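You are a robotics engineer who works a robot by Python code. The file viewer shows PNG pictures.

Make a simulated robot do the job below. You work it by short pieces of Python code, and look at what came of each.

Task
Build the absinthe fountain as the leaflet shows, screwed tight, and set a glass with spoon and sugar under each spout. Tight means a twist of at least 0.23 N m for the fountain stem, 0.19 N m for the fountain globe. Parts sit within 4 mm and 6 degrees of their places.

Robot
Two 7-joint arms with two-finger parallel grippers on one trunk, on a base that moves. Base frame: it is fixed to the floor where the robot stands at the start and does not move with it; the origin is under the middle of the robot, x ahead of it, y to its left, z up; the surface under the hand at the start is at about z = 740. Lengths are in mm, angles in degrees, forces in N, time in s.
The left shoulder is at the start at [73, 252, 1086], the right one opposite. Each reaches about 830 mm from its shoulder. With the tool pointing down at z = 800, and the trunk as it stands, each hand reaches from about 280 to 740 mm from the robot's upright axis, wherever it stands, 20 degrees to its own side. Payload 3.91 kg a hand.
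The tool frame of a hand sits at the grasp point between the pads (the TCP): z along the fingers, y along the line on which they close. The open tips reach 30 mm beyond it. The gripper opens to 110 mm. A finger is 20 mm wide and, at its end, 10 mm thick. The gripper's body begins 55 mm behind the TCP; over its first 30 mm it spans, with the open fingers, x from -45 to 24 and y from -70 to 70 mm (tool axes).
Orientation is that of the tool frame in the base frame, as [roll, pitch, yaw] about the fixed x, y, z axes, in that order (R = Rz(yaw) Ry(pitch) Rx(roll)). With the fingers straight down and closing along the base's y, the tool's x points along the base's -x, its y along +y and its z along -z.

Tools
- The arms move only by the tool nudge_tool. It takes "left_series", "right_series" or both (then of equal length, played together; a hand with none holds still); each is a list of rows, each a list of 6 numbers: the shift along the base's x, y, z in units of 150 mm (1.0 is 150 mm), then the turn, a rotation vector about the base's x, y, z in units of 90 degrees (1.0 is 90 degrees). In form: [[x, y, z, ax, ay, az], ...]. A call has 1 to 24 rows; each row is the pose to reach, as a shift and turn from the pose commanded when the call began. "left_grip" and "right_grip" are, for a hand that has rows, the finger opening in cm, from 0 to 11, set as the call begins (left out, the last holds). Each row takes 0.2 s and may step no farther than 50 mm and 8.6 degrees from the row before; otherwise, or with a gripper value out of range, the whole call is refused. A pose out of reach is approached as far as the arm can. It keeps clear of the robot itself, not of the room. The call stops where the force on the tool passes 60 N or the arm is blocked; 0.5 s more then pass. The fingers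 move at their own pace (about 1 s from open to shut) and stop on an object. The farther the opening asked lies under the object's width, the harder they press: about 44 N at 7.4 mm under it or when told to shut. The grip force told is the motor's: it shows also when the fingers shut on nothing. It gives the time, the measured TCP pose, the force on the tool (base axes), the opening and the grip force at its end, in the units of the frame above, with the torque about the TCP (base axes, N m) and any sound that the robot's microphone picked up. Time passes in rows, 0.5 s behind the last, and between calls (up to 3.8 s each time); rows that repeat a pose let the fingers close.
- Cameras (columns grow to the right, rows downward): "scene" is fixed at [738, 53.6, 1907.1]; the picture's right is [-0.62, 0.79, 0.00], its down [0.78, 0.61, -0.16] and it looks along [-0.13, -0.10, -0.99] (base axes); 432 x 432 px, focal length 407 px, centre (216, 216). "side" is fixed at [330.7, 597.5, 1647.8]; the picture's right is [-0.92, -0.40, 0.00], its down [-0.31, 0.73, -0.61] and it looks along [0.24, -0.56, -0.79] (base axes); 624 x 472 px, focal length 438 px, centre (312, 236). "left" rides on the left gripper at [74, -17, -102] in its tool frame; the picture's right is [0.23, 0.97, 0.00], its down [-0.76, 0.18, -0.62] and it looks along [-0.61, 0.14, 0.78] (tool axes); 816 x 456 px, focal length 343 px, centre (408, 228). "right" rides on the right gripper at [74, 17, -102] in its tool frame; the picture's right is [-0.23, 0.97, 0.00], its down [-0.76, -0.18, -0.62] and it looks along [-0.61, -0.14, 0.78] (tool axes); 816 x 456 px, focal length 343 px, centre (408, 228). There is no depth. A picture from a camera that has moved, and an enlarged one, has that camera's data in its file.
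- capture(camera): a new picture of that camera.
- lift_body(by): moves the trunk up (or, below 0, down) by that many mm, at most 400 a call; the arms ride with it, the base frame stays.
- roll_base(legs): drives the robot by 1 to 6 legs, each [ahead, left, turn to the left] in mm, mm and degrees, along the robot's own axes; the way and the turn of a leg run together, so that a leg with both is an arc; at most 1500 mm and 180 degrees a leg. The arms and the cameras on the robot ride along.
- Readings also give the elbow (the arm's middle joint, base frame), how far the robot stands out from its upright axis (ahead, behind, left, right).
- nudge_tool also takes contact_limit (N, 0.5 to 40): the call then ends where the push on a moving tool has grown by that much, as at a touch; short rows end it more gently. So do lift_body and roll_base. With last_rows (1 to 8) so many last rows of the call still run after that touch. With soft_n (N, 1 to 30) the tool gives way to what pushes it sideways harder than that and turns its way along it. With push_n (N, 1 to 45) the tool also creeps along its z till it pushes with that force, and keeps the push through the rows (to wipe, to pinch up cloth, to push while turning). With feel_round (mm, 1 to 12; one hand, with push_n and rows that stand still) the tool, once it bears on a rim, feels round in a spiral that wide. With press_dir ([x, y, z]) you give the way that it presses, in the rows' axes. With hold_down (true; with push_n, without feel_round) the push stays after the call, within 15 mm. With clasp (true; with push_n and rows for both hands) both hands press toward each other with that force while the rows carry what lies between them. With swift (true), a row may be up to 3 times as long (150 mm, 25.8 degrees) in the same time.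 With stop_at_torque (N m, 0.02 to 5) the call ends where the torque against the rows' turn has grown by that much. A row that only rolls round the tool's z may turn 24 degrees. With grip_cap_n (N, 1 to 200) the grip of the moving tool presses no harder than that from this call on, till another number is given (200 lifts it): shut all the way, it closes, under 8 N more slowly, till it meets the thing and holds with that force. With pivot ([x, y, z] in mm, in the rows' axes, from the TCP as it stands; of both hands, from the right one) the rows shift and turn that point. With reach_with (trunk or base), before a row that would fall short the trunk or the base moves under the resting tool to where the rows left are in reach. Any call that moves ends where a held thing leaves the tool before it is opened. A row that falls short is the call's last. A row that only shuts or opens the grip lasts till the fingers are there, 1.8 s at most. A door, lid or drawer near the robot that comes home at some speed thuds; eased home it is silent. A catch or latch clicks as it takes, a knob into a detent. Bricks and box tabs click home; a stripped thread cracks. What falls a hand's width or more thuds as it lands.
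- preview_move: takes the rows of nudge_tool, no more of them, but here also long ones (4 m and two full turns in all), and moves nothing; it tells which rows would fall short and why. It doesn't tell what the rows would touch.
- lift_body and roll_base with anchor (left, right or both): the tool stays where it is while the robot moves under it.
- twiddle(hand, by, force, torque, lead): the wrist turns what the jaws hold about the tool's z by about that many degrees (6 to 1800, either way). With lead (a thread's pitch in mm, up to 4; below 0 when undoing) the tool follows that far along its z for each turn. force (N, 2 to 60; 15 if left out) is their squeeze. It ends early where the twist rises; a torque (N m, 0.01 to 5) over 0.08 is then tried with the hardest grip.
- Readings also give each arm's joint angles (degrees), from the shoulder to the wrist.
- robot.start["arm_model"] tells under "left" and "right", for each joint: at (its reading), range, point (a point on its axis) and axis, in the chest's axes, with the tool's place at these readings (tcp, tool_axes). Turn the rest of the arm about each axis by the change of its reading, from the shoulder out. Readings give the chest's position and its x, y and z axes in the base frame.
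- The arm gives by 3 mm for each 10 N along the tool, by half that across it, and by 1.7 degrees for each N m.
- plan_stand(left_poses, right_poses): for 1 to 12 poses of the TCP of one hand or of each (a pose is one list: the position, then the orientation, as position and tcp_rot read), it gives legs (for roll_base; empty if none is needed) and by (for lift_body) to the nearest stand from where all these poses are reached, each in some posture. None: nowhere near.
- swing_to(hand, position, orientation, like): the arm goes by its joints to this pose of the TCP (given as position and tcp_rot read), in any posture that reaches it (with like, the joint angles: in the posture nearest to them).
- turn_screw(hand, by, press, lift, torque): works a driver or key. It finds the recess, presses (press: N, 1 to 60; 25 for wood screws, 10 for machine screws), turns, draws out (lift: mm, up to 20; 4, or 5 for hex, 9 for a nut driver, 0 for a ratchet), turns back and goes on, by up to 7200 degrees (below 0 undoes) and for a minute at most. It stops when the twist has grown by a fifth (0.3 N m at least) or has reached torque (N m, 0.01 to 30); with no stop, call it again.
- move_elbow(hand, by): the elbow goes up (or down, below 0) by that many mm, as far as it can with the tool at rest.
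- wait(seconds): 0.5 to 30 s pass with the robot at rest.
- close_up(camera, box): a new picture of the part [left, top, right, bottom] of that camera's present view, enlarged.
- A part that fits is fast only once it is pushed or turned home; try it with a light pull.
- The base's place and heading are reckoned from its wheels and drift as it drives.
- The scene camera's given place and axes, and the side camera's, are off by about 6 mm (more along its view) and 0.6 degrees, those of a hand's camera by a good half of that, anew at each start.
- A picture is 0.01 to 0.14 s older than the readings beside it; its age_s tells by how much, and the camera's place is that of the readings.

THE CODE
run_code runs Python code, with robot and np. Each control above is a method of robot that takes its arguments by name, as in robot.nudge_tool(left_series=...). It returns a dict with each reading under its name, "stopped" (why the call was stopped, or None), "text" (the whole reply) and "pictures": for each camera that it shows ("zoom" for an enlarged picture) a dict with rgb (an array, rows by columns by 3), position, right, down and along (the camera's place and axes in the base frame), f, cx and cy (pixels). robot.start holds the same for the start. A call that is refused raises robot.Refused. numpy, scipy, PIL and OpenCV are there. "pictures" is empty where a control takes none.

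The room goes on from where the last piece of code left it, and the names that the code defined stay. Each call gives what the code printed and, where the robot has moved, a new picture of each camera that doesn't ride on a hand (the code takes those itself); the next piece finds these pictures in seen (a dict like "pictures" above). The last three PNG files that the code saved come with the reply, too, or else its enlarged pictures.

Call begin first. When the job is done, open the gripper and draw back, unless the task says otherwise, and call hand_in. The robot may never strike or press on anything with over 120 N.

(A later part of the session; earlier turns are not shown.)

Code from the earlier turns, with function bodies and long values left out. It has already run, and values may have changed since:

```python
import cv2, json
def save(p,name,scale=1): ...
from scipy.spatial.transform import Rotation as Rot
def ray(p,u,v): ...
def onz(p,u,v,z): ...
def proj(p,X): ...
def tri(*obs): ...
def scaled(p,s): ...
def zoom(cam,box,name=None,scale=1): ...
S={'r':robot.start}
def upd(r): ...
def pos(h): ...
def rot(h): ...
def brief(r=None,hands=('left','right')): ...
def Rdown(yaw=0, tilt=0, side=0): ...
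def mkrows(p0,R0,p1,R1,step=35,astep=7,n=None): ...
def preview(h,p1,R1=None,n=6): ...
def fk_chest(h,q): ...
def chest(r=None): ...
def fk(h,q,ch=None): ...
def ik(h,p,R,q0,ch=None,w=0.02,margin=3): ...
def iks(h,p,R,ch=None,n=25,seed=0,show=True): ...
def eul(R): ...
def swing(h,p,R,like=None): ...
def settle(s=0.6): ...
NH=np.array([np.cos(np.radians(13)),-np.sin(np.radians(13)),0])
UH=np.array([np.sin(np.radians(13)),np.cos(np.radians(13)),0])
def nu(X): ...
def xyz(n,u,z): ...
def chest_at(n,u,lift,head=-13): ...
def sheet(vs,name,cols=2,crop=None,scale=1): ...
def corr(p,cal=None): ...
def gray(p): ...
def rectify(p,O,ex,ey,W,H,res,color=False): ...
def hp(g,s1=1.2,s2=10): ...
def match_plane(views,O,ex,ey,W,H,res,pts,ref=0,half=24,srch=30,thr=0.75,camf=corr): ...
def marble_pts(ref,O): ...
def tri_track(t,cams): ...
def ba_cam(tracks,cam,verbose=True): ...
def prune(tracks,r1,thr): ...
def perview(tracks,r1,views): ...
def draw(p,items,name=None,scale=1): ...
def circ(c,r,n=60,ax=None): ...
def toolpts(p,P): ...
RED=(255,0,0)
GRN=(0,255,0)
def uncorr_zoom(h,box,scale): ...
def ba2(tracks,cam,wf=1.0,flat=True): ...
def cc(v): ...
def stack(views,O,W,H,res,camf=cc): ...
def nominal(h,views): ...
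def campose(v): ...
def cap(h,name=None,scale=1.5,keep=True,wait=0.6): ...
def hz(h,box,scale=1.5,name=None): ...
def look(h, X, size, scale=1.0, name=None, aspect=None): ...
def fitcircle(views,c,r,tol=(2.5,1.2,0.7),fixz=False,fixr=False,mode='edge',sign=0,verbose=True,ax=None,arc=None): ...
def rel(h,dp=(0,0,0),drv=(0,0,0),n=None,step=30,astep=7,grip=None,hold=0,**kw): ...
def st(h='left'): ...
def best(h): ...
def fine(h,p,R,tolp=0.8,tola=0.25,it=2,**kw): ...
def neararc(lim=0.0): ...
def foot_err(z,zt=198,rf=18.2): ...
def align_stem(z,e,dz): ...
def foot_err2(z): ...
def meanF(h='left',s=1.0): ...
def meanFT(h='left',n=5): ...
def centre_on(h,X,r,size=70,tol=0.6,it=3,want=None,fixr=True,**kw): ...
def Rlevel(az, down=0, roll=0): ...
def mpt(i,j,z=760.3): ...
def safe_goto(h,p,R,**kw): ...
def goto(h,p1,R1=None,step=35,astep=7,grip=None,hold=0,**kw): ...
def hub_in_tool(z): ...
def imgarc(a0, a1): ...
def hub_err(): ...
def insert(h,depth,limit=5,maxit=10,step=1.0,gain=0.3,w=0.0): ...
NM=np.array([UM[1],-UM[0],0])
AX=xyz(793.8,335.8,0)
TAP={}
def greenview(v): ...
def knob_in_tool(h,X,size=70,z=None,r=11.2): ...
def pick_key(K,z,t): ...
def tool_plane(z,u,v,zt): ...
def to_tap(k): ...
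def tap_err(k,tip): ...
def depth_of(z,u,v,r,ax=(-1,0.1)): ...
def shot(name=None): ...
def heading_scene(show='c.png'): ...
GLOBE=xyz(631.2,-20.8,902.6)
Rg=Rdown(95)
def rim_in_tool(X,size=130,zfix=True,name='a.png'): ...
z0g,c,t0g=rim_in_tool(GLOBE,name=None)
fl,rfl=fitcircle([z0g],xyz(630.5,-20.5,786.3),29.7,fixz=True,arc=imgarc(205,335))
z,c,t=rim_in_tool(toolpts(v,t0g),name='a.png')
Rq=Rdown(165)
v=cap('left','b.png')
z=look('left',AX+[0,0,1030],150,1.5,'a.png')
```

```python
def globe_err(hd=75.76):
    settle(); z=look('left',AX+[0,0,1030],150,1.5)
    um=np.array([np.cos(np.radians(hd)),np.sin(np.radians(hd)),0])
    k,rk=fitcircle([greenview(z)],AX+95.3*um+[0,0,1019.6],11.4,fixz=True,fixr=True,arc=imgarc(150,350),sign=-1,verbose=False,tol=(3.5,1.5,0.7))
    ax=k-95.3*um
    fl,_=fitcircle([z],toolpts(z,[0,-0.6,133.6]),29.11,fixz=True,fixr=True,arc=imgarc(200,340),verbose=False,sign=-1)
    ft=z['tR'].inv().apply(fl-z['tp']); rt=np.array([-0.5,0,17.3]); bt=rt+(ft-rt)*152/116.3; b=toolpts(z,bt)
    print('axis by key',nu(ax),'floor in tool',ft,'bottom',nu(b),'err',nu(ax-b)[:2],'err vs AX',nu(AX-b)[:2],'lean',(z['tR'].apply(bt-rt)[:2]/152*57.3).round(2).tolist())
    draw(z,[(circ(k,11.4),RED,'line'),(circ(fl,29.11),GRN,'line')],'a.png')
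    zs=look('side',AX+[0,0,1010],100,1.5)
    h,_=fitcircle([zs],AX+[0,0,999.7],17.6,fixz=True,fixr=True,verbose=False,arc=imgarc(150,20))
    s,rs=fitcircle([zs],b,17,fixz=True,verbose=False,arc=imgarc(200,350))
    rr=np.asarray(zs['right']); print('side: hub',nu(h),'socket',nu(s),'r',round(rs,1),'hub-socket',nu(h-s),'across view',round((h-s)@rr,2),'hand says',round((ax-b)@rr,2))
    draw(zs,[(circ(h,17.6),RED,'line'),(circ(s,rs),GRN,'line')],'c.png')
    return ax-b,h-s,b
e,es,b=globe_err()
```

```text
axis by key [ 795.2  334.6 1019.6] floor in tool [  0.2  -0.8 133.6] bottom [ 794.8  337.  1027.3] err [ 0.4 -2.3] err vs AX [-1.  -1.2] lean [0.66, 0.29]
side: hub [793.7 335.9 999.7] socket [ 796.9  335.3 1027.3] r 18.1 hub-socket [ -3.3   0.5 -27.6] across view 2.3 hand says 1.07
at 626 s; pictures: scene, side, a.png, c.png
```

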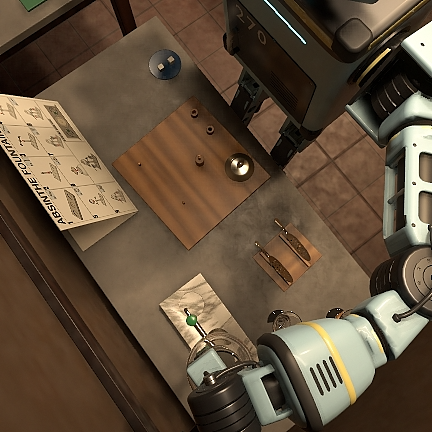

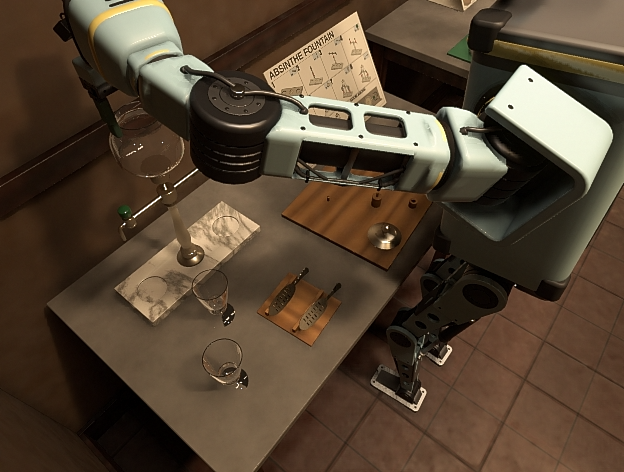

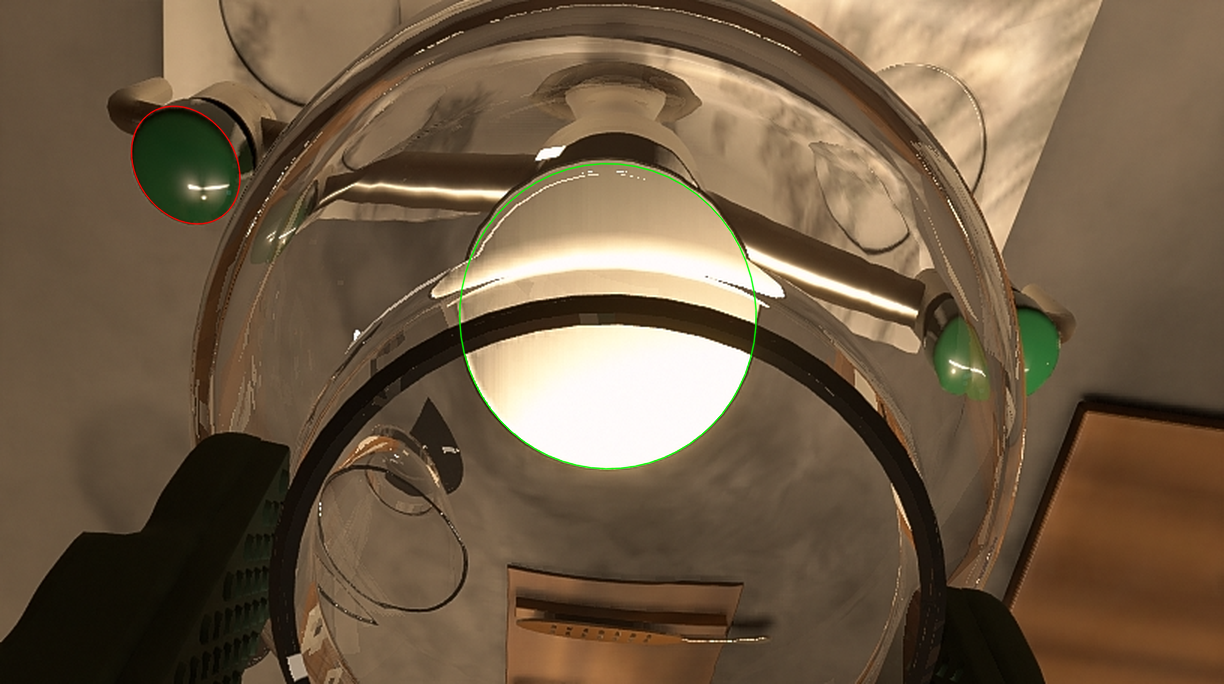

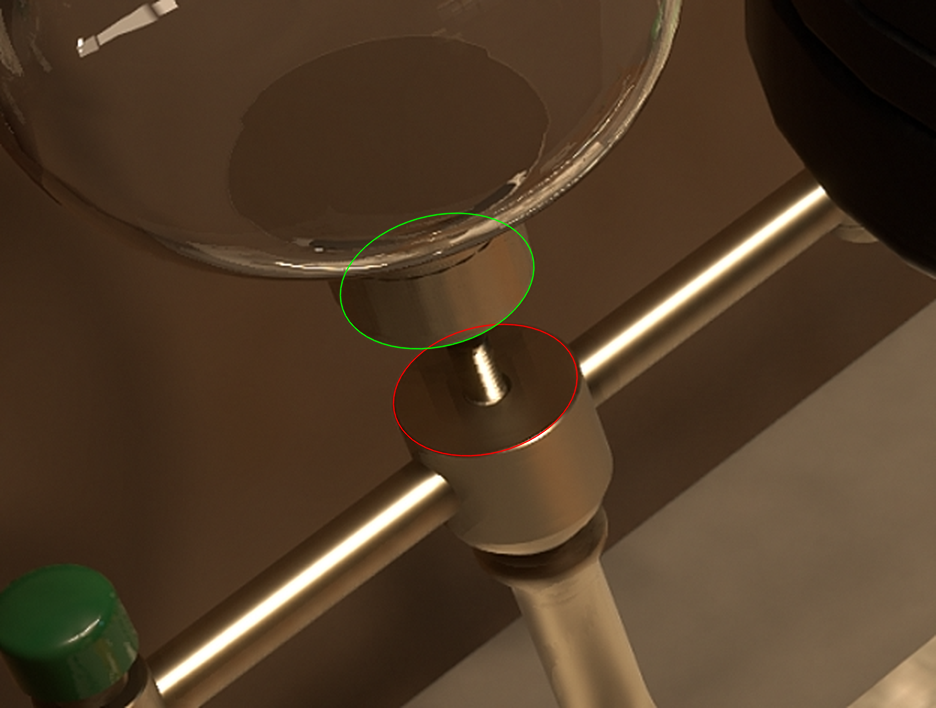

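```python
a=np.array([0.66/57.3,0.29/57.3,-1]); rv=np.degrees(np.cross(a,[0,0,-1]))*0.8; shift=np.cross(np.radians(rv),a*169); print(rv,shift)
d=xyz(-1.0,-1.2,0)-shift; rel('left',[d[0],d[1],-7],rv,n=4)
e,es,b=globe_err()
PERP=0.467*NH+0.884*UH; ALONG=0.884*NH-0.467*UH
def fuse(e,es,b): 
    ac=(es@PERP*2+e@PERP+(AX-b)@PERP)/4; al=(es@ALONG*0.5+e@ALONG+(AX-b)@ALONG)/2.5
    print('across',es@PERP,e@PERP,(AX-b)@PERP,'along',es@ALONG,e@ALONG,(AX-b)@ALONG); return ac*PERP+al*ALONG
d=fuse(e,es,b)
if np.linalg.norm(d)>0.6:
    rel('left',d*0.8+[0,0,-1],hold=1); e,es,b=globe_err(); d=fuse(e,es,b)
```

```text
[-0.2  0.5  0. ] [-1.6 -0.7 -0. ]
axis by key [ 794.4  334.9 1019.6] floor in tool [  0.1  -0.7 133.6] bottom [ 793.9  333.8 1021.2] err [0.5 1.1] err vs AX [-0.1  2. ] lean [0.18, -0.02]
side: hub [793.7 335.8 999.7] socket [ 795.8  332.9 1021.2] r 18.0 hub-socket [ -2.1   3.  -21.5] across view -0.1 hand says -1.03
across 1.6406562186213054 1.1840086466681354 1.7234433732655525 along -3.2121535015336273 -0.09666276317171067 -1.0398117131246163
axis by key [ 794.2  335.1 1019.6] floor in tool [  0.1  -0.7 133.6] bottom [ 793.4  334.1 1020.3] err [0.7 1. ] err vs AX [0.4 1.7] lean [0.14, -0.01]
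side: hub [793.8 335.8 999.7] socket [ 795.5  333.  1020.3] r 18.0 hub-socket [ -1.7   2.8 -20.6] across view -0.28 hand says -1.18
across 1.668020004323837 1.2222172880276543 1.6584855513598833 along -2.844372649806686 0.18549932743811215 -0.4594294756927254
at 629 s; pictures: scene, side, a.png, c.png
```

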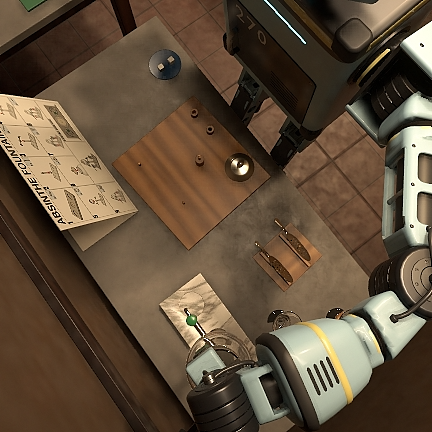

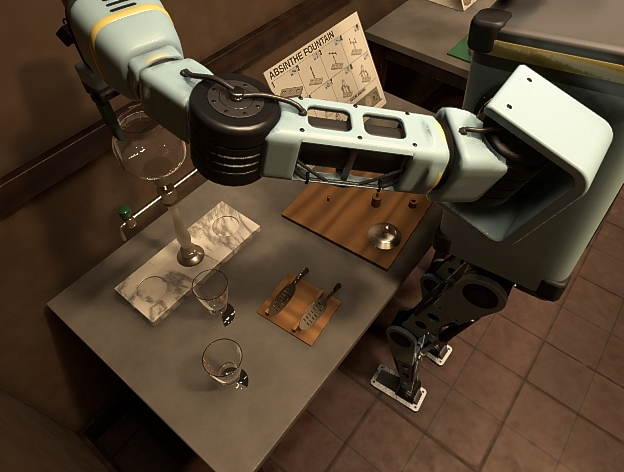

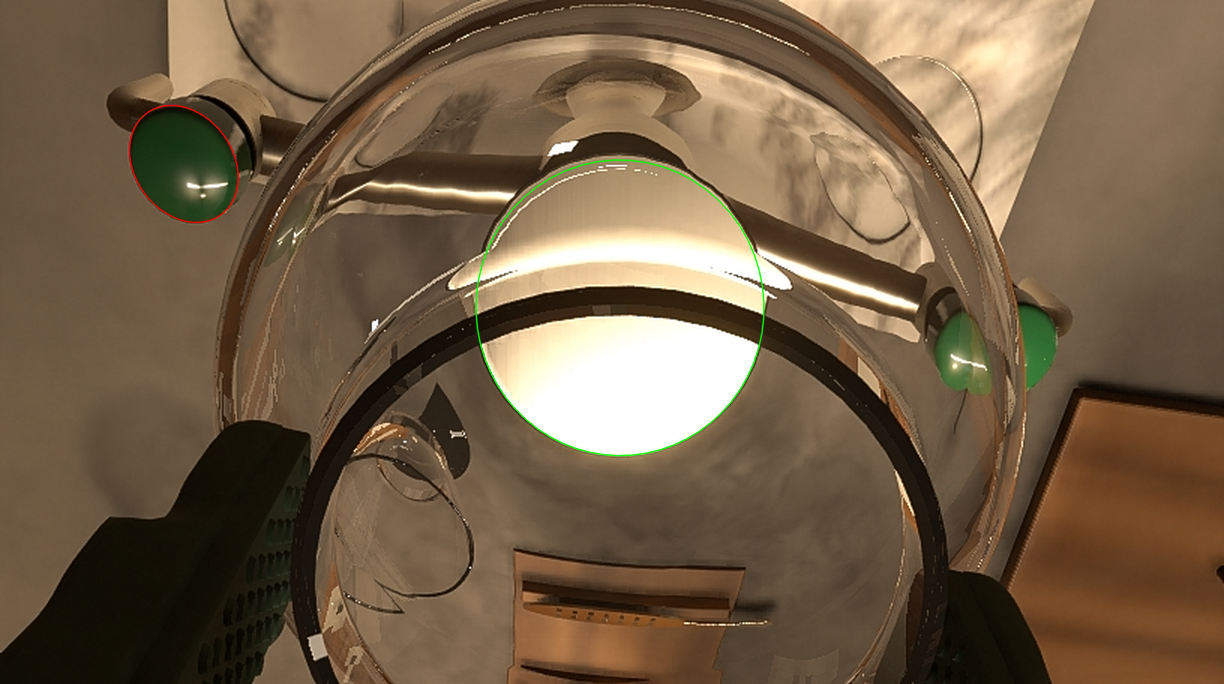

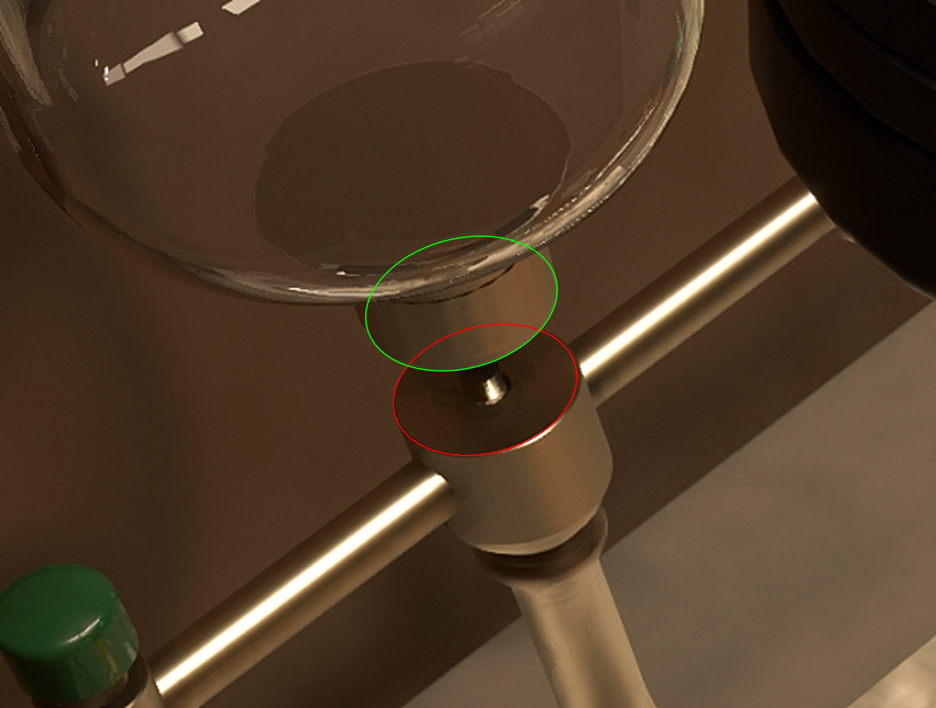

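```python
for i in range(3):
    d=(es@PERP*2+e@PERP+(AX-b)@PERP)/4*PERP+(e@ALONG+(AX-b)@ALONG)/2*ALONG
    if np.linalg.norm(d)<0.6: break
    rel('left',d*0.7+[0,0,-0.5],hold=1); e,es,b=globe_err(); fuse(e,es,b)
r=rel('left',[0,0,-20],n=24,contact_limit=3); print(meanF()); st()
zs=look('side',AX+[0,0,1010],100,1.5,'c.png')
```

```text
axis by key [ 794.6  334.  1019.6] floor in tool [  0.1  -0.7 133.6] bottom [ 794.2  335.5 1017.6] err [ 0.4 -1.5] err vs AX [-0.4  0.3] lean [0.1, -0.1]
side: hub [793.8 335.8 999.7] socket [ 799.   332.3 1017.6] r 19.6 hub-socket [ -5.2   3.6 -17.9] across view 2.03 hand says 0.56
across 0.7379695997150378 -1.1198737430014238 0.10662419357280986 along -6.257393220761449 1.0379155115760579 -0.532910996634607
STOP: stopped in row 24 (left hand): the force on the tool changed by as much as was asked; the commanded pose now lies on the row's line, as far along as the tool got
[ 1.  -2.2 -5. ]
left nu [793.4, 336.4, 1172.8] [179.6, 0.2, -15.2] F [-0.2, -2.2, -6.2] T [-0.08, -0.02, -0.02] w 79.8 gf 25.1 q [111.1, 46.4, -97.1, 62.7, -82.4, 97.5, 13.8] elb [493.0, 393.0, 1317.0]
at 637 s; pictures: scene, side, a.png, c.png
```

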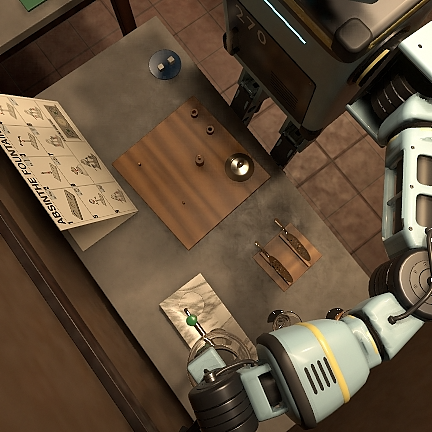

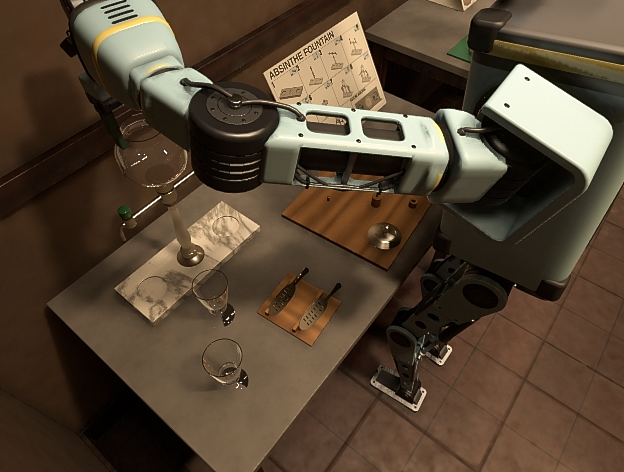

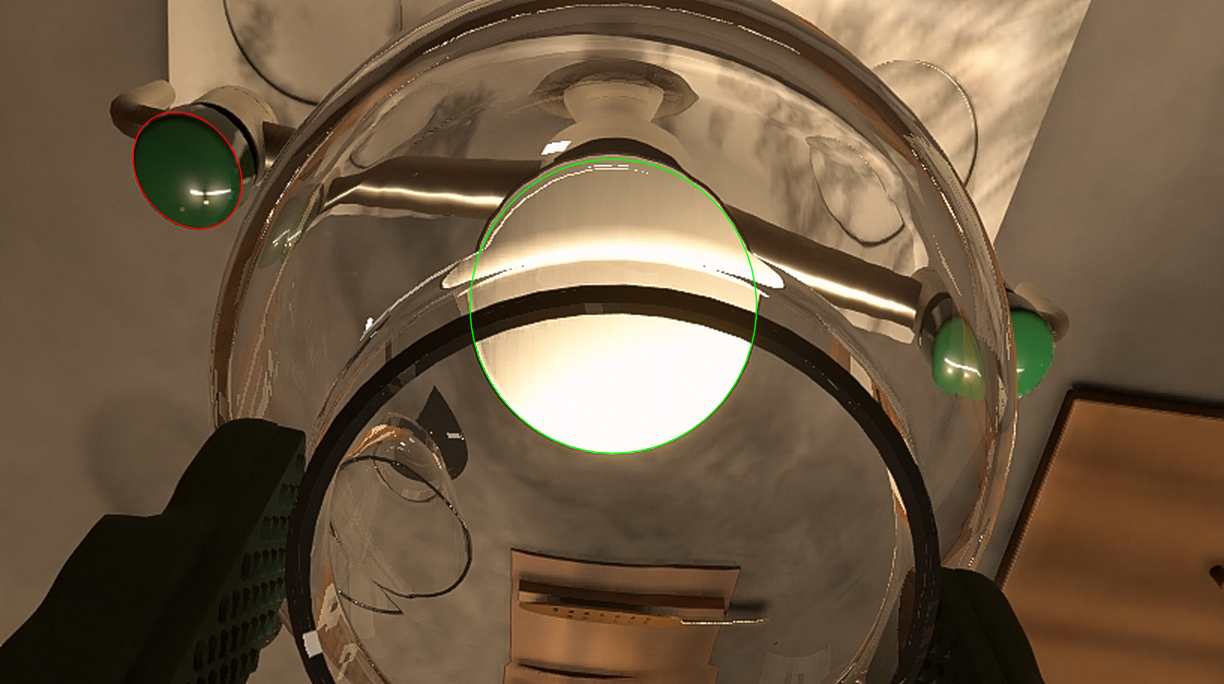

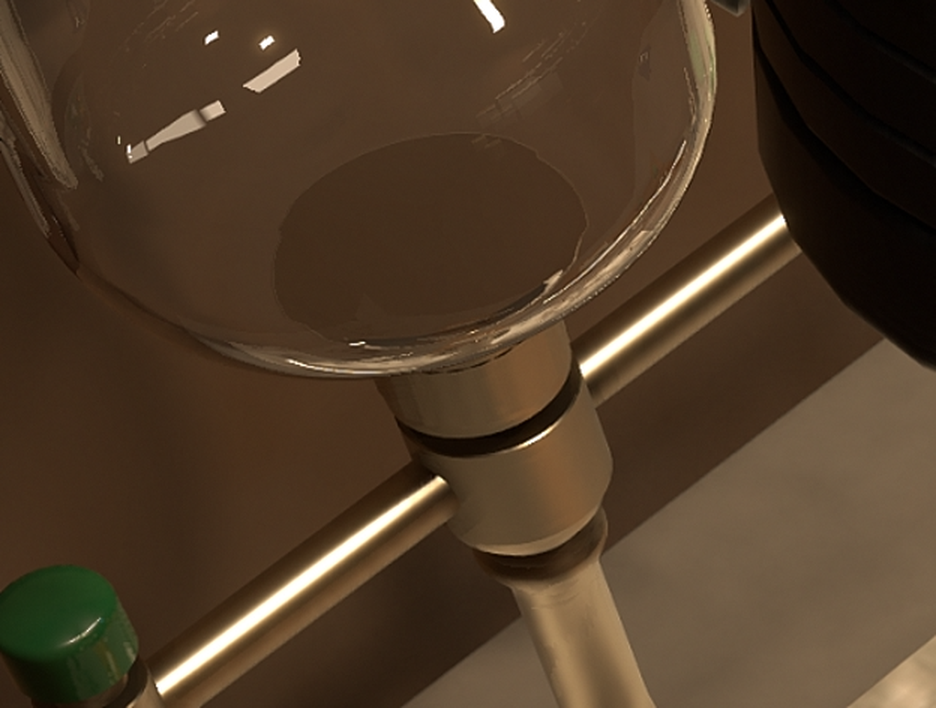

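```python
def ease(h='left',it=3,thr=1.5,gain=0.2):
    for i in range(it):
        F=meanF(h,0.6)
        if np.linalg.norm(F[:2])<thr: break
        rel(h,np.r_[F[:2]*gain,0],hold=1)
    return F
print(ease())
rel('left',[0,0,-1],n=2); print(meanF())
for i in range(2):
    r=rel('left',[0,0,-0.3],[0,0,-60],n=12,stop_at_torque=0.1); print(ease(),S['r']['left_ft_torque']); st()
zs=look('side',AX+[0,0,1010],100,1.5,'c.png')
```

```text
[ 0.8 -0.6 -5.8]
[ 0.1 -0.2 -4.6]
[ 0.3 -0.5 -2.6] [-0.11, 0.24, -0.02]
left nu [794.4, 335.0, 1172.2] [179.6, 0.1, -75.3] F [0.4, -0.9, -3.1] T [-0.11, 0.24, -0.02] w 79.8 gf 25.4 q [109.5, 46.3, -94.2, 62.6, -84.4, 98.8, -46.0] elb [494.0, 393.0, 1312.0]
[-0.4 -0.4 -0. ] [0.02, -0.01, -0.01]
left nu [794.4, 334.8, 1172.0] [179.7, 0.4, -135.2] F [-1.3, -0.3, 0.6] T [0.02, -0.01, -0.01] w 79.8 gf 25.5 q [110.0, 46.6, -94.2, 63.5, -84.9, 98.8, -105.4] elb [497.0, 395.0, 1314.0]
at 648 s; pictures: scene, side, c.png
```

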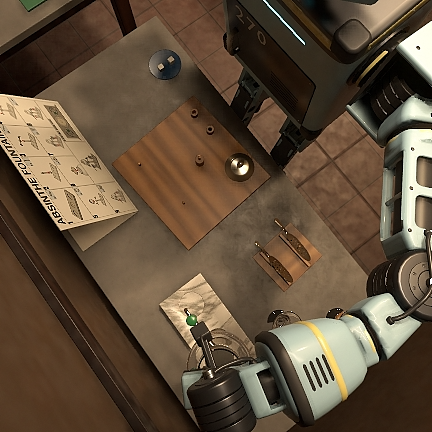

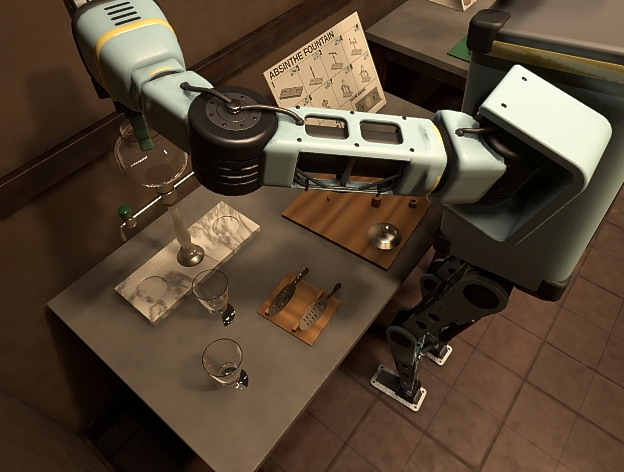

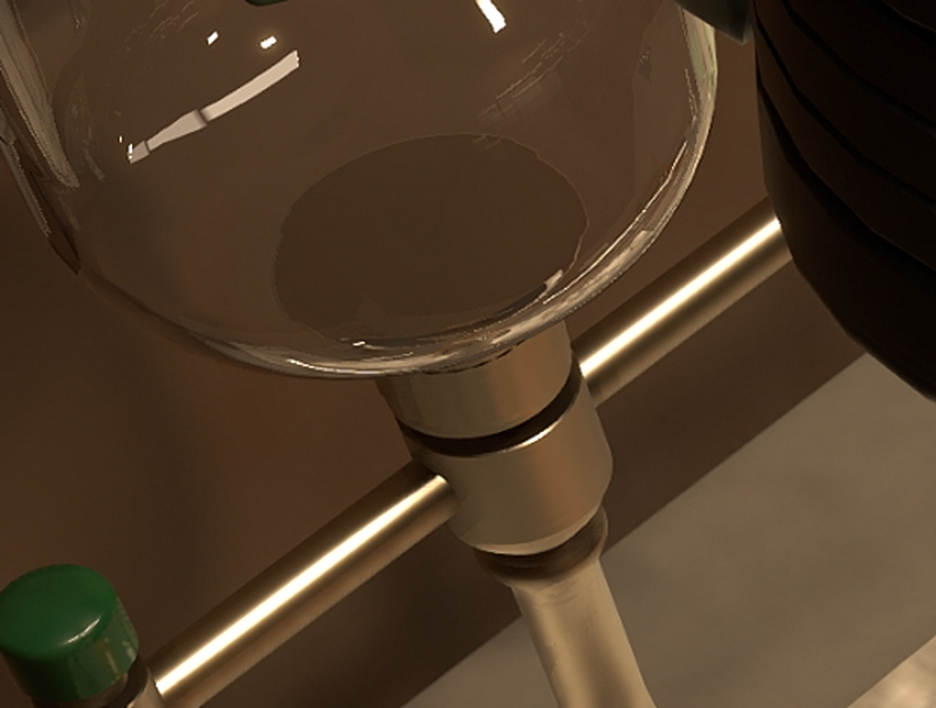

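```python
GT=120.0
def stroke(back=200,fwd=200,zr=None,tq=0.08):
    global GT
    rel('left',grip=9.8,hold=3)
    if back>0:
        r=rel('left',[0,0,0],[0,0,back],n=24 if back>170 else None); assert not r['stopped']
    settle(); R0=Rot.concatenate([cap('left',keep=False)['tR'],rot('left')]).mean(); a=R0.apply([0,0,1]); rv=np.degrees(np.cross(a,[0,0,-1]))
    v=cap('left',keep=False,wait=0); zr=1155.0-(GT-120)/360*1.25
    z=look('left',AX+[0,0,zr],130,1.5); c,r_=fitcircle([z],AX+[0,0,zr],40.2,fixr=True,sign=1,tol=(3.5,1.2,0.7),verbose=False)
    t=z['tR'].inv().apply(c-z['tp']); d=z['tR'].apply([t[0],t[1],t[2]-17.3])
    if np.linalg.norm(d)>0.8 or np.linalg.norm(rv)>0.4: rel('left',d*0.8,rv*0.8,hold=1)
    rel('left',grip=0,hold=3,grip_cap_n=20); F=ease()
    out=f'rim {t.round(1).tolist()} z {c[2]:.1f} F {F.round(1).tolist()}'
    n=int(np.ceil(fwd/100))
    for i in range(n):
        y0=rot('left'); r=rel('left',[0,0,-fwd/n/360*1.25],[0,0,-fwd/n],n=int(np.ceil(fwd/n/6)),stop_at_torque=tq); F=ease()
        GT+=-(rot('left')*y0.inv()).as_rotvec(degrees=True)[2]
        out+=f' | F {F.round(1).tolist()} Tz {S["r"]["left_ft_torque"][2]}'
        if r['stopped']: break
    print(round(GT),out,'q',S['r']['left_joint angles'][5:]); return r['stopped']
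for i in range(4):
    if stroke(): break
zs=look('side',AX+[0,0,1010],100,1.5,'c.png')
```

```text
320 rim [-0.4, -0.4, 15.7] z 1155.4 F [0.3, -0.1, 0.1] | F [0.4, -0.1, 0.4] Tz -0.02 | F [0.4, -0.7, 0.4] Tz -0.04 q [98.6, -105.7]
520 rim [0.3, 0.0, 17.3] z 1153.3 F [0.3, 0.0, 0.3] | F [-0.2, 1.0, -0.2] Tz -0.04 | F [0.2, 0.3, -0.0] Tz -0.06 q [99.1, -105.5]
720 rim [-0.1, 0.4, 17.1] z 1152.9 F [0.3, -0.1, -0.1] | F [1.0, 0.6, 2.8] Tz 0.02 | F [0.3, 0.3, -3.0] Tz -0.03 q [98.8, -105.5]
920 rim [0.9, 0.1, 17.0] z 1151.1 F [0.4, -0.5, 0.4] | F [-0.5, -1.0, 0.1] Tz -0.03 | F [-0.2, -1.1, 0.2] Tz -0.03 q [98.7, -105.4]
at 734 s; pictures: scene, side, c.png
```

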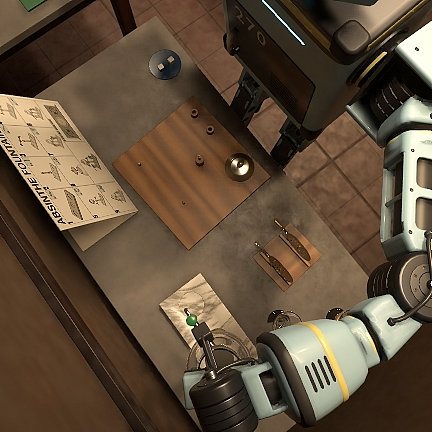

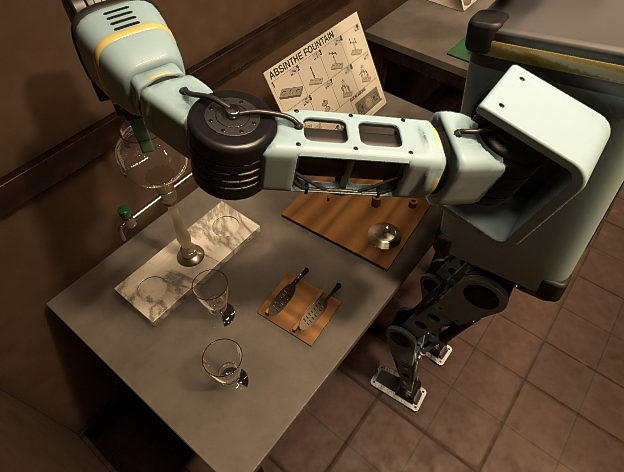

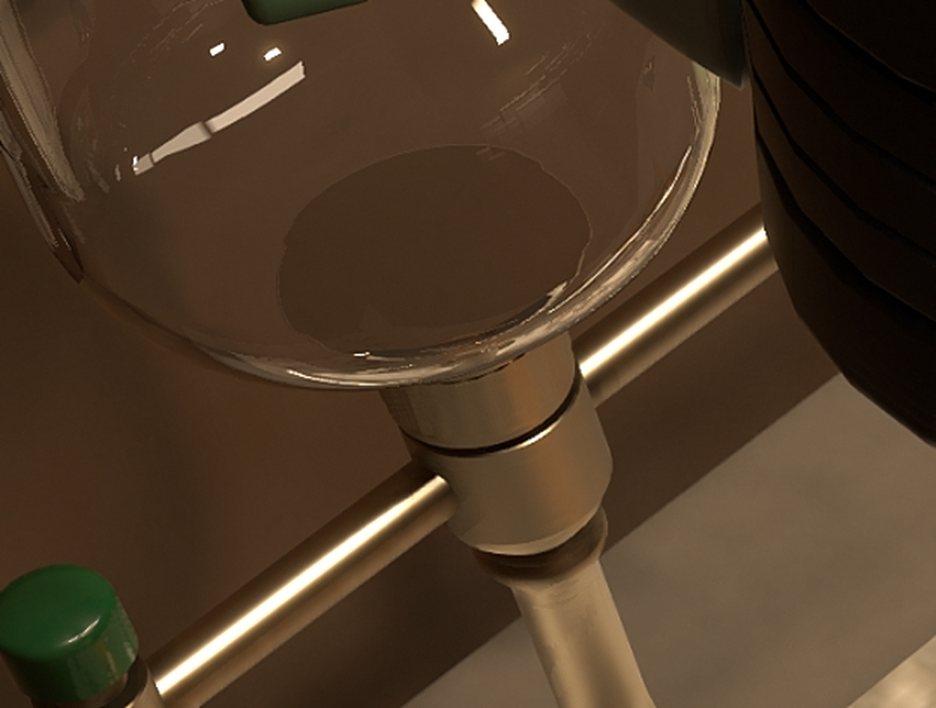

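```python
def key_side():
    z=look('side',TAP['L']+[0,0,14],80,1); a=np.asarray(z['rgb']).astype(float)
    m=((a[...,1]-a[...,0])>8)&(a[...,1]>a[...,2]+8); m=cv2.morphologyEx(m.astype(np.uint8),cv2.MORPH_OPEN,np.ones((3,3)))
    n,lab,stt,cen=cv2.connectedComponentsWithStats(m); uv=proj(z,TAP['L']+[0,0,14])
    k=1+np.argmax([stt[i,4]*(np.hypot(*(cen[i]-uv))<110) for i in range(1,n)]); jj,ii=np.nonzero(lab==k)
    M=cv2.moments(cv2.convexHull(np.c_[ii,jj].astype(np.int32))); X=onz(z,M['m10']/M['m00']+.5,M['m01']/M['m00']+.5,1013.5)
    return X
K0=key_side(); print(nu(K0))
def drag(): return np.degrees((key_side()-K0)@NM/95.3)   # >0: left key went away from the robot = clockwise
def creep(total=200,stepa=25,tq=0.07):
    global GT
    for i in range(int(total/stepa)):
        y0=rot('left'); r=rel('left',[0,0,-stepa/360*1.25],[0,0,-stepa],n=int(stepa/2.5),stop_at_torque=tq); F=ease(it=2)
        GT+=-(rot('left')*y0.inv()).as_rotvec(degrees=True)[2]; d=drag()
        print(round(GT),F,S['r']['left_ft_torque'],'drag',round(d,2))
        if r['stopped'] or abs(d)>0.6: return True
    return False
def regrip(back=200):
    global GT
    rel('left',grip=9.8,hold=3)
    r=rel('left',[0,0,0],[0,0,back],n=24 if back>170 else None); assert not r['stopped']
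    settle(); R0=Rot.concatenate([cap('left',keep=False)['tR'],rot('left')]).mean(); a=R0.apply([0,0,1]); rv=np.degrees(np.cross(a,[0,0,-1]))
    z=look('left',AX+[0,0,1150.5],130,1.5); c,r_=fitcircle([z],AX+[0,0,1150.5],40.2,fixr=True,sign=1,tol=(3.5,1.2,0.7),verbose=False)
    t=z['tR'].inv().apply(c-z['tp']); d=z['tR'].apply([t[0],t[1],t[2]-17.3]); print('rim',t,c[2])
    if np.linalg.norm(d)>0.8 or np.linalg.norm(rv)>0.4: rel('left',d*0.8,rv*0.8,hold=1)
    rel('left',grip=0,hold=3,grip_cap_n=20); return ease()
for j in range(3):
    regrip()
    if creep(): break
zs=look('side',AX+[0,0,1010],100,1.5,'c.png')
```

```text
[ 797.   429.6 1013.5]
rim [ 1.1  0.4 17.3] 1150.4406585549827
945 [-1.  -0.5  0. ] [-0.04, 0.02, -0.03] drag 0.03
970 [-0.3  0.8  2.7] [0.02, -0.04, 0.02] drag 0.05
995 [0.1 0.1 0. ] [-0.01, 0.05, 0.03] drag 0.02
1020 [-0.8  0.8  0.3] [0.04, 0.06, 0.04] drag 0.09
1045 [-0.2  0.2 -0.2] [0.03, -0.02, 0.03] drag 0.05
1070 [0.4 0.1 0.4] [-0.02, -0.04, 0.03] drag 0.02
1095 [1.1 0.7 0.4] [0.04, -0.05, -0.02] drag -0.03
1120 [-1.1 -0.6 -2.4] [-0.02, 0.0, -0.02] drag 0.1
rim [-0.7 -0.  18.2] 1151.7547527695858
1145 [-0.1 -0.6  0.2] [-0.02, -0.03, 0.01] drag 0.04
1170 [-0.4 -0.8  0.2] [0.04, 0.01, -0.04] drag -0.0
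1195 [ 0.3 -0.   2.8] [0.01, 0.01, 0.02] drag 0.03
1220 [-0.4  0.8 -0.2] [-0.02, 0.03, -0.01] drag 0.05
1245 [0.7 2.4 0.4] [0.06, -0.01, -0.02] drag 0.02
1270 [ 1.   0.3 -0.1] [-0.01, -0.03, 0.0] drag 0.01
1295 [2.9 1.1 0.8] [0.01, 0.0, 0.03] drag 0.02
1320 [ 0.1 -0.4 -0.2] [0.04, 0.0, 0.05] drag -0.04
rim [-1.6 -0.4 16.8] 1149.9890732196461
1344 [ 0.3 -0.4  0.1] [-0.04, -0.05, -0.03] drag 0.01
1369 [1.1 0.5 3.3] [0.02, -0.06, 0.03] drag -0.02
1395 [ 0.8 -0.8 -0.2] [0.0, -0.04, -0.02] drag -0.03
1419 [-0.4 -1.2  2.9] [-0.03, 0.04, 0.04] drag 0.02
1444 [ 0.7 -0.8  2.9] [0.01, -0.01, 0.03] drag 0.01
STOP: stopped in row 4 (left hand): the torque grew by the amount asked; the commanded pose is now the measured one
1453 [ 0.8 -0.7  0.1] [-0.04, 0.03, -0.07] drag -0.0
at 846 s; pictures: scene, side, c.png
```

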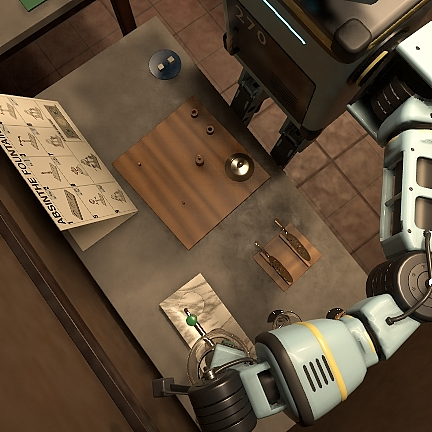

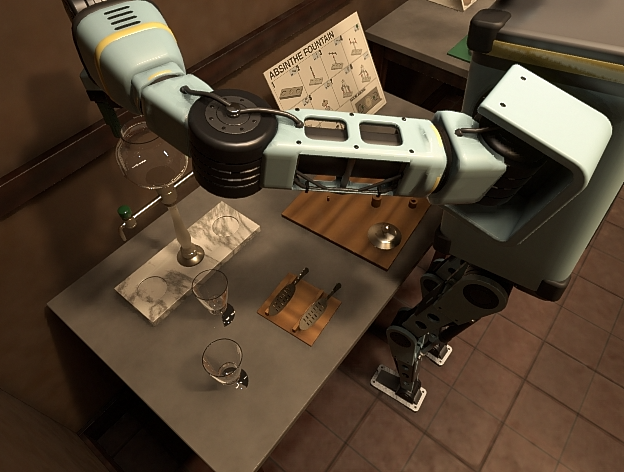

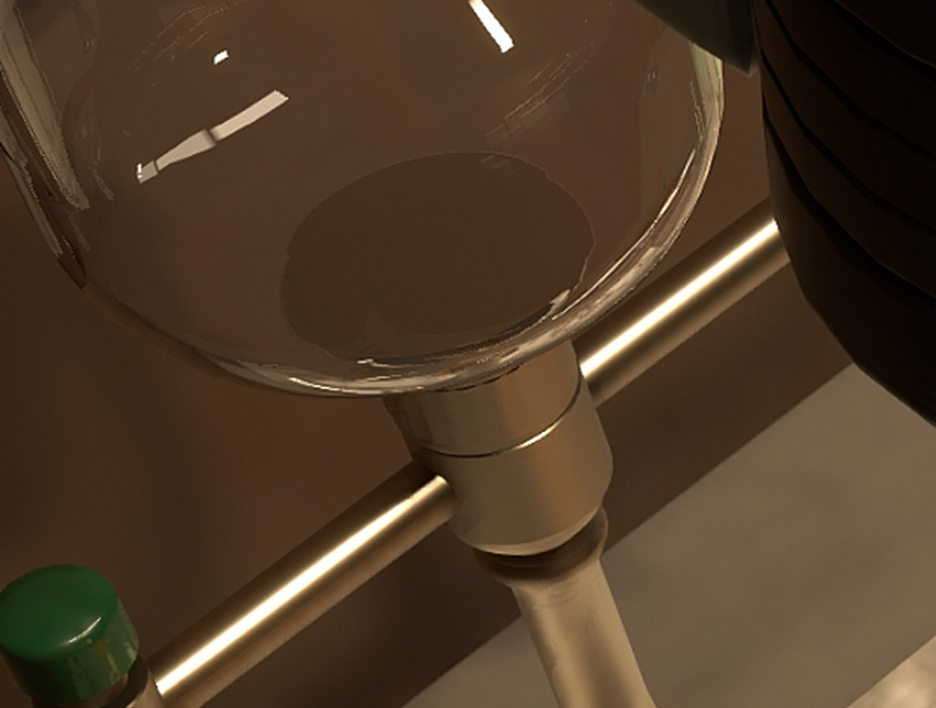

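```python
for i in range(16):
    r=rel('left',[0,0,0],[0,0,-2],n=2,hold=1); F,T=meanFT(n=5); d=drag(); print(i,S['r']['left_tcp_rot'],F,T.round(3).tolist(),'drag',round(d,2))
    if T[2]>0.255 or abs(d)>1.0: break
st()
```

```text
0 [180.0, 0.0, -69.5] [1.7 0.8 0.5] [0.018, -0.038, 0.102] drag 0.01
1 [180.0, 0.0, -71.4] [1.  0.7 0.2] [-0.018, 0.046, 0.124] drag 0.03
2 [179.9, 0.0, -73.4] [0.7 0.6 2.7] [0.008, 0.02, 0.154] drag 0.02
3 [179.9, 0.0, -75.5] [-0.   0.   0.1] [-0.01, 0.002, 0.206] drag 0.07
4 [180.0, -0.1, -77.2] [ 1.9 -0.9  0.4] [-0.056, -0.024, 0.188] drag -0.06
5 [179.9, -0.2, -79.1] [ 1.5 -2.  -0. ] [-0.058, -0.026, 0.24] drag -0.09
6 [179.9, -0.1, -81.0] [ 1.4 -2.2  0. ] [-0.086, -0.026, 0.266] drag -0.04
left nu [793.3, 335.3, 1166.7] [179.9, -0.1, -81.0] F [1.3, -1.9, -1.0] T [-0.07, -0.04, 0.26] w 80.7 gf 17.2 q [108.5, 46.9, -92.6, 63.6, -85.4, 98.7, -51.4] elb [493.0, 393.0, 1310.0]
at 869 s; pictures: scene, side, 1236_zoom.png, 1244_zoom.png, 1252_zoom.png
```

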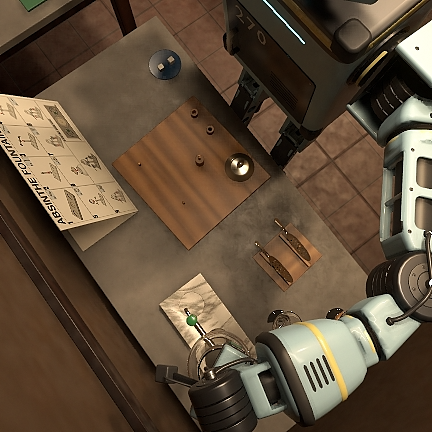

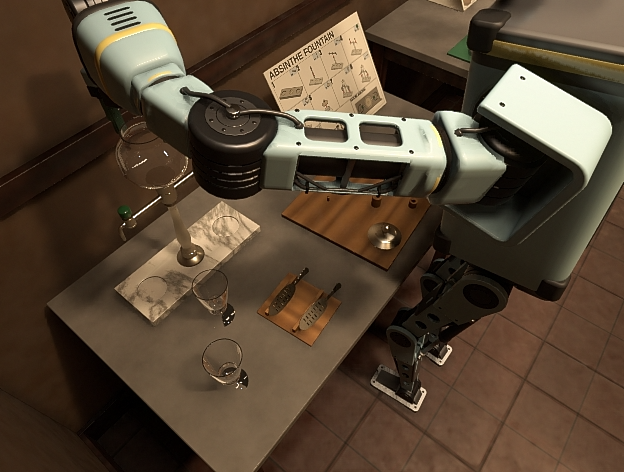

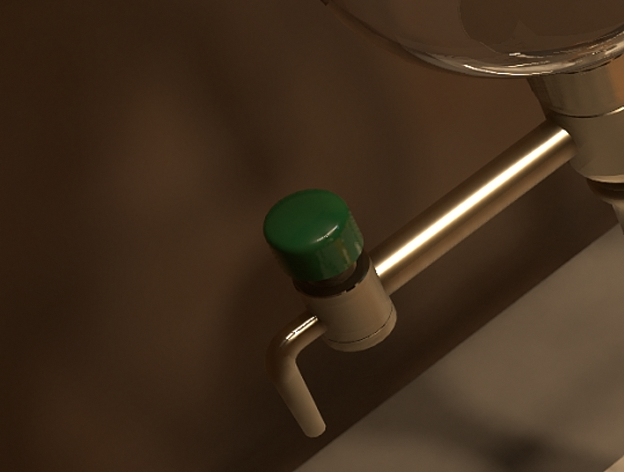

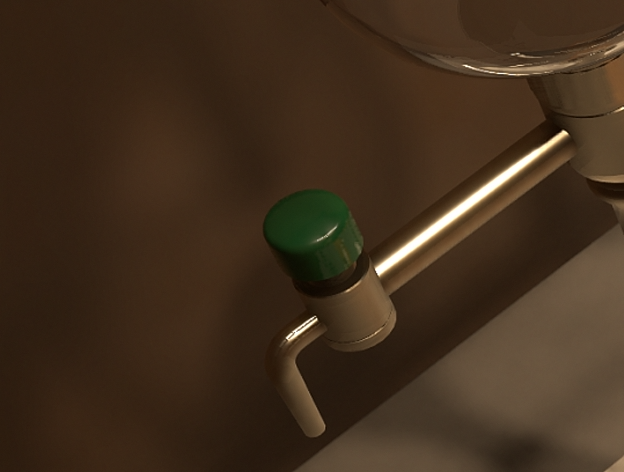

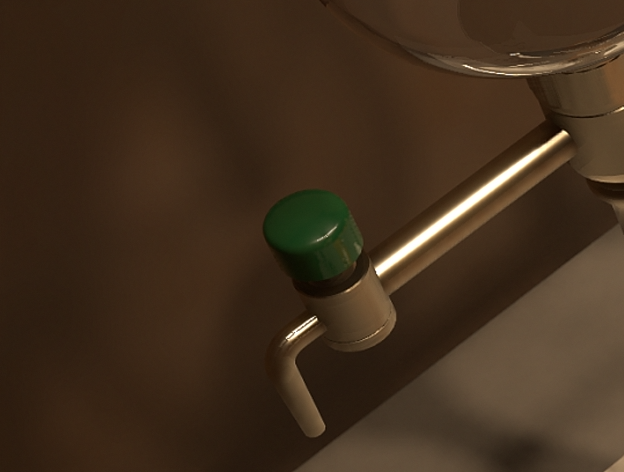

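```python
rel('left',[0,0,0],[0,0,-1],n=1,hold=1); F,T=meanFT(n=12); print(F,T.round(3).tolist(),'drag',drag())
rel('left',[0,0,0],[0,0,0.6],n=1); rel('left',grip=10.5,hold=4); rel('left',[0,0,45],step=10); st()
safe_goto('left',xyz(640,130,1200),Rdown(110))
print(heading_scene(None))
LID=xyz(441,-1.5,796)
safe_goto('left',xyz(520,0,1000),Rdown(140),grip=6)
safe_goto('left',xyz(520,0,880),Rdown(150),step=20); st()
LV=[look('left',LID-[0,0,20],100,1.5)]
safe_goto('left',xyz(445,-30,880),Rdown(85),step=20); st()
LV.append(look('left',LID-[0,0,20],100,1.5))
sheet(LV,'a.png',1)
```

```text
[ 0.4 -0.8  0.1] [-0.029, -0.001, 0.27] drag 0.03439817205288713
left nu [794.2, 333.7, 1213.3] [179.9, -0.2, -82.3] F [-0.2, -0.3, -0.1] T [-0.01, -0.02, -0.01] w 104.8 gf 0.2 q [112.5, 44.7, -91.3, 59.5, -85.1, 103.8, -54.0] elb [499.0, 385.0, 1327.0]
goto left err [ 3.8 -1.5  0.2] 0.1 None
keys [ 796.1  430.9 1013.5] [ 791.4  239.5 1013.5] heading 75.59
75.58815047397192
goto left err [-2.8  3.5 -0.3] 0.41 None
left nu [520.0, 3.3, 880.4] [-179.8, -0.1, -30.0] F [0.1, 0.2, -1.0] T [0.01, 0.01, -0.01] w 60.3 gf 0.0 q [83.4, 25.9, -113.0, 120.7, -116.5, 72.7, 84.3] elb [548.0, 291.0, 1177.0]
left nu [444.6, -30.2, 877.6] [-180.0, 0.0, -94.8] F [0.8, -0.5, 0.6] T [0.03, 0.0, 0.0] w 60.3 gf 0.1 q [87.9, 12.9, -122.8, 127.2, -119.8, 69.2, 40.6] elb [574.0, 221.0, 1191.0]
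at 891 s; pictures: scene, side, a.png
```

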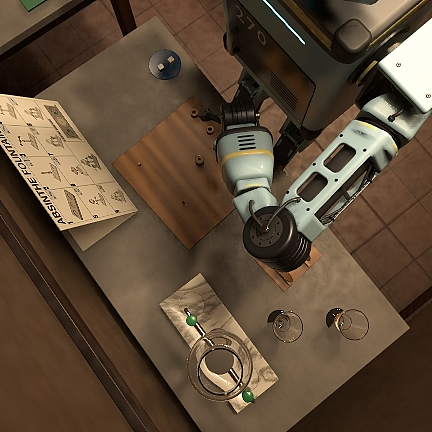

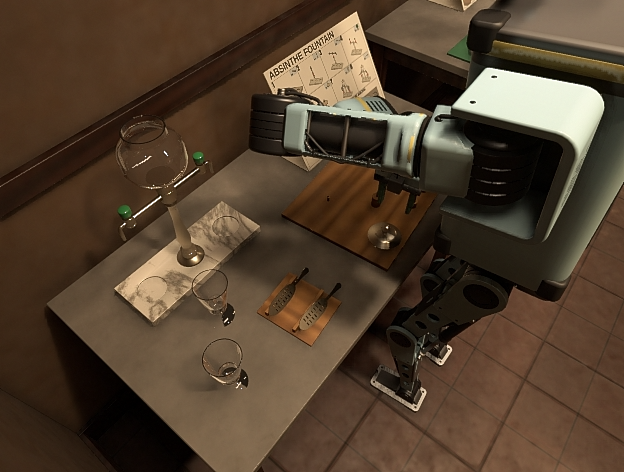

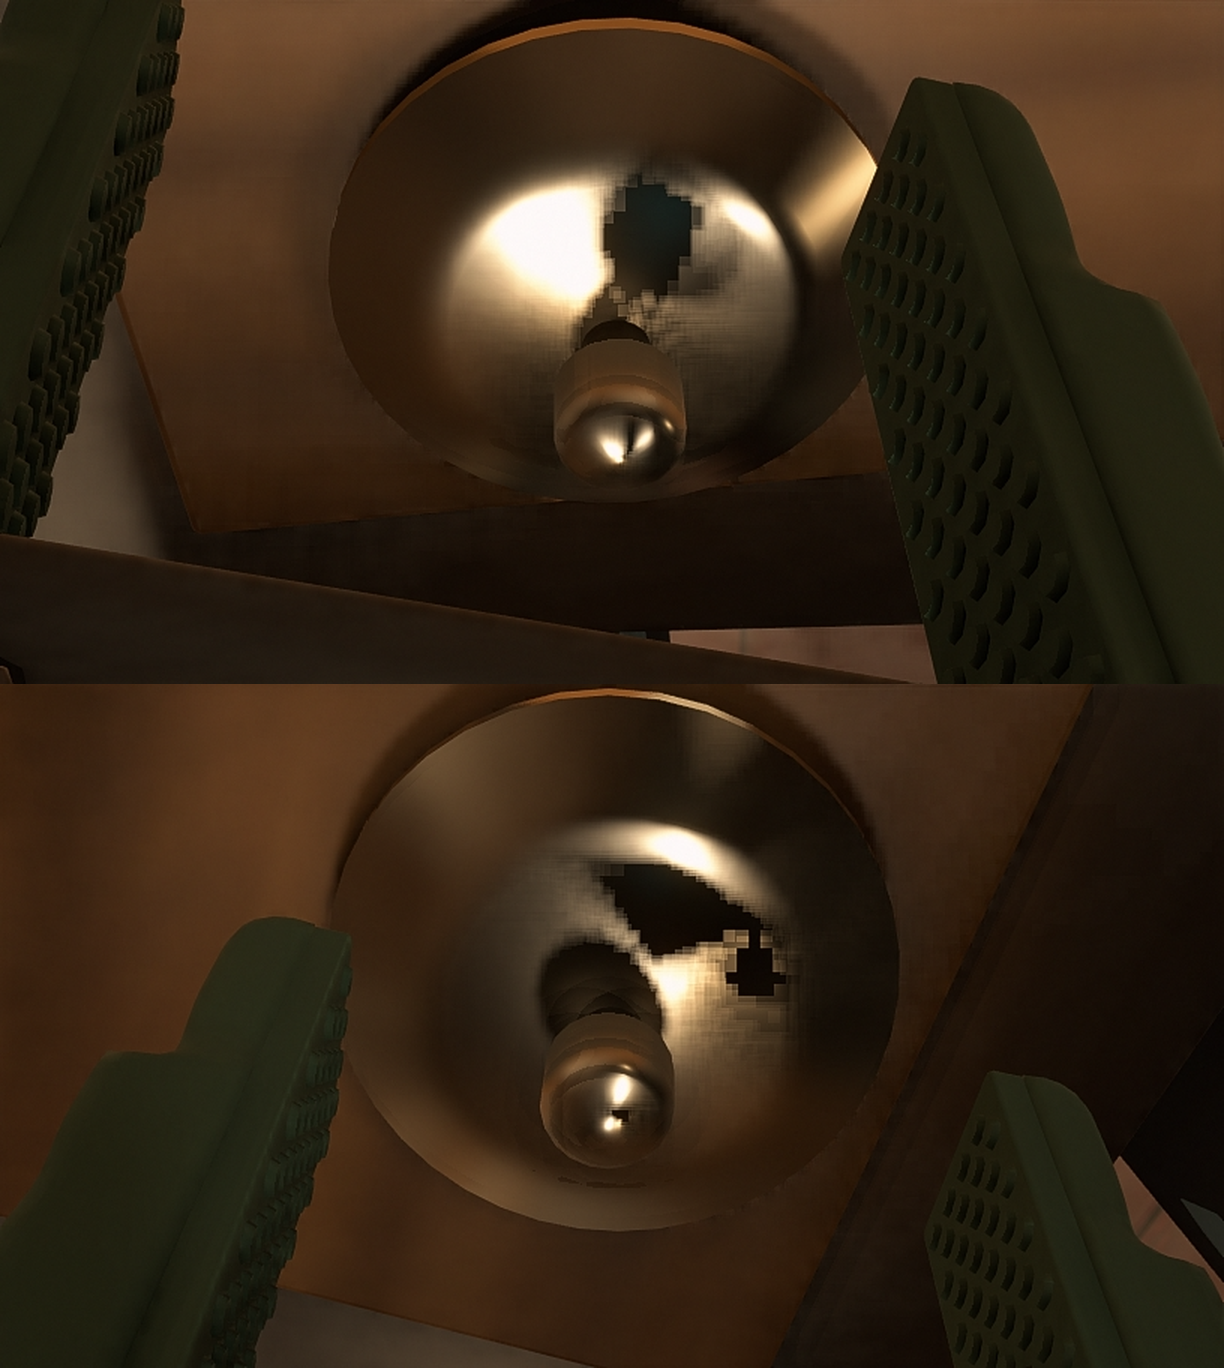

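```python
lc,lr=fitcircle(LV,xyz(440,-1.5,761.5),43)
its=[(circ(lc,lr),GRN,'line')]
for zz,rr in [(775,5),(783,9.5),(795,9.5),(803,2)]: its.append((circ([lc[0],lc[1],zz],rr),RED,'line'))
sheet([{'rgb':draw(v,its)} for v in LV],'a.png',1)
zs=look('side',LID-[0,0,20],100,1.5); draw(zs,its,'b.png');
```

```text
circle nu [441.09, -1.04, 763.25] r 43.59 n [53, 58] mad 0.22
at 891 s; pictures: a.png, b.png
```

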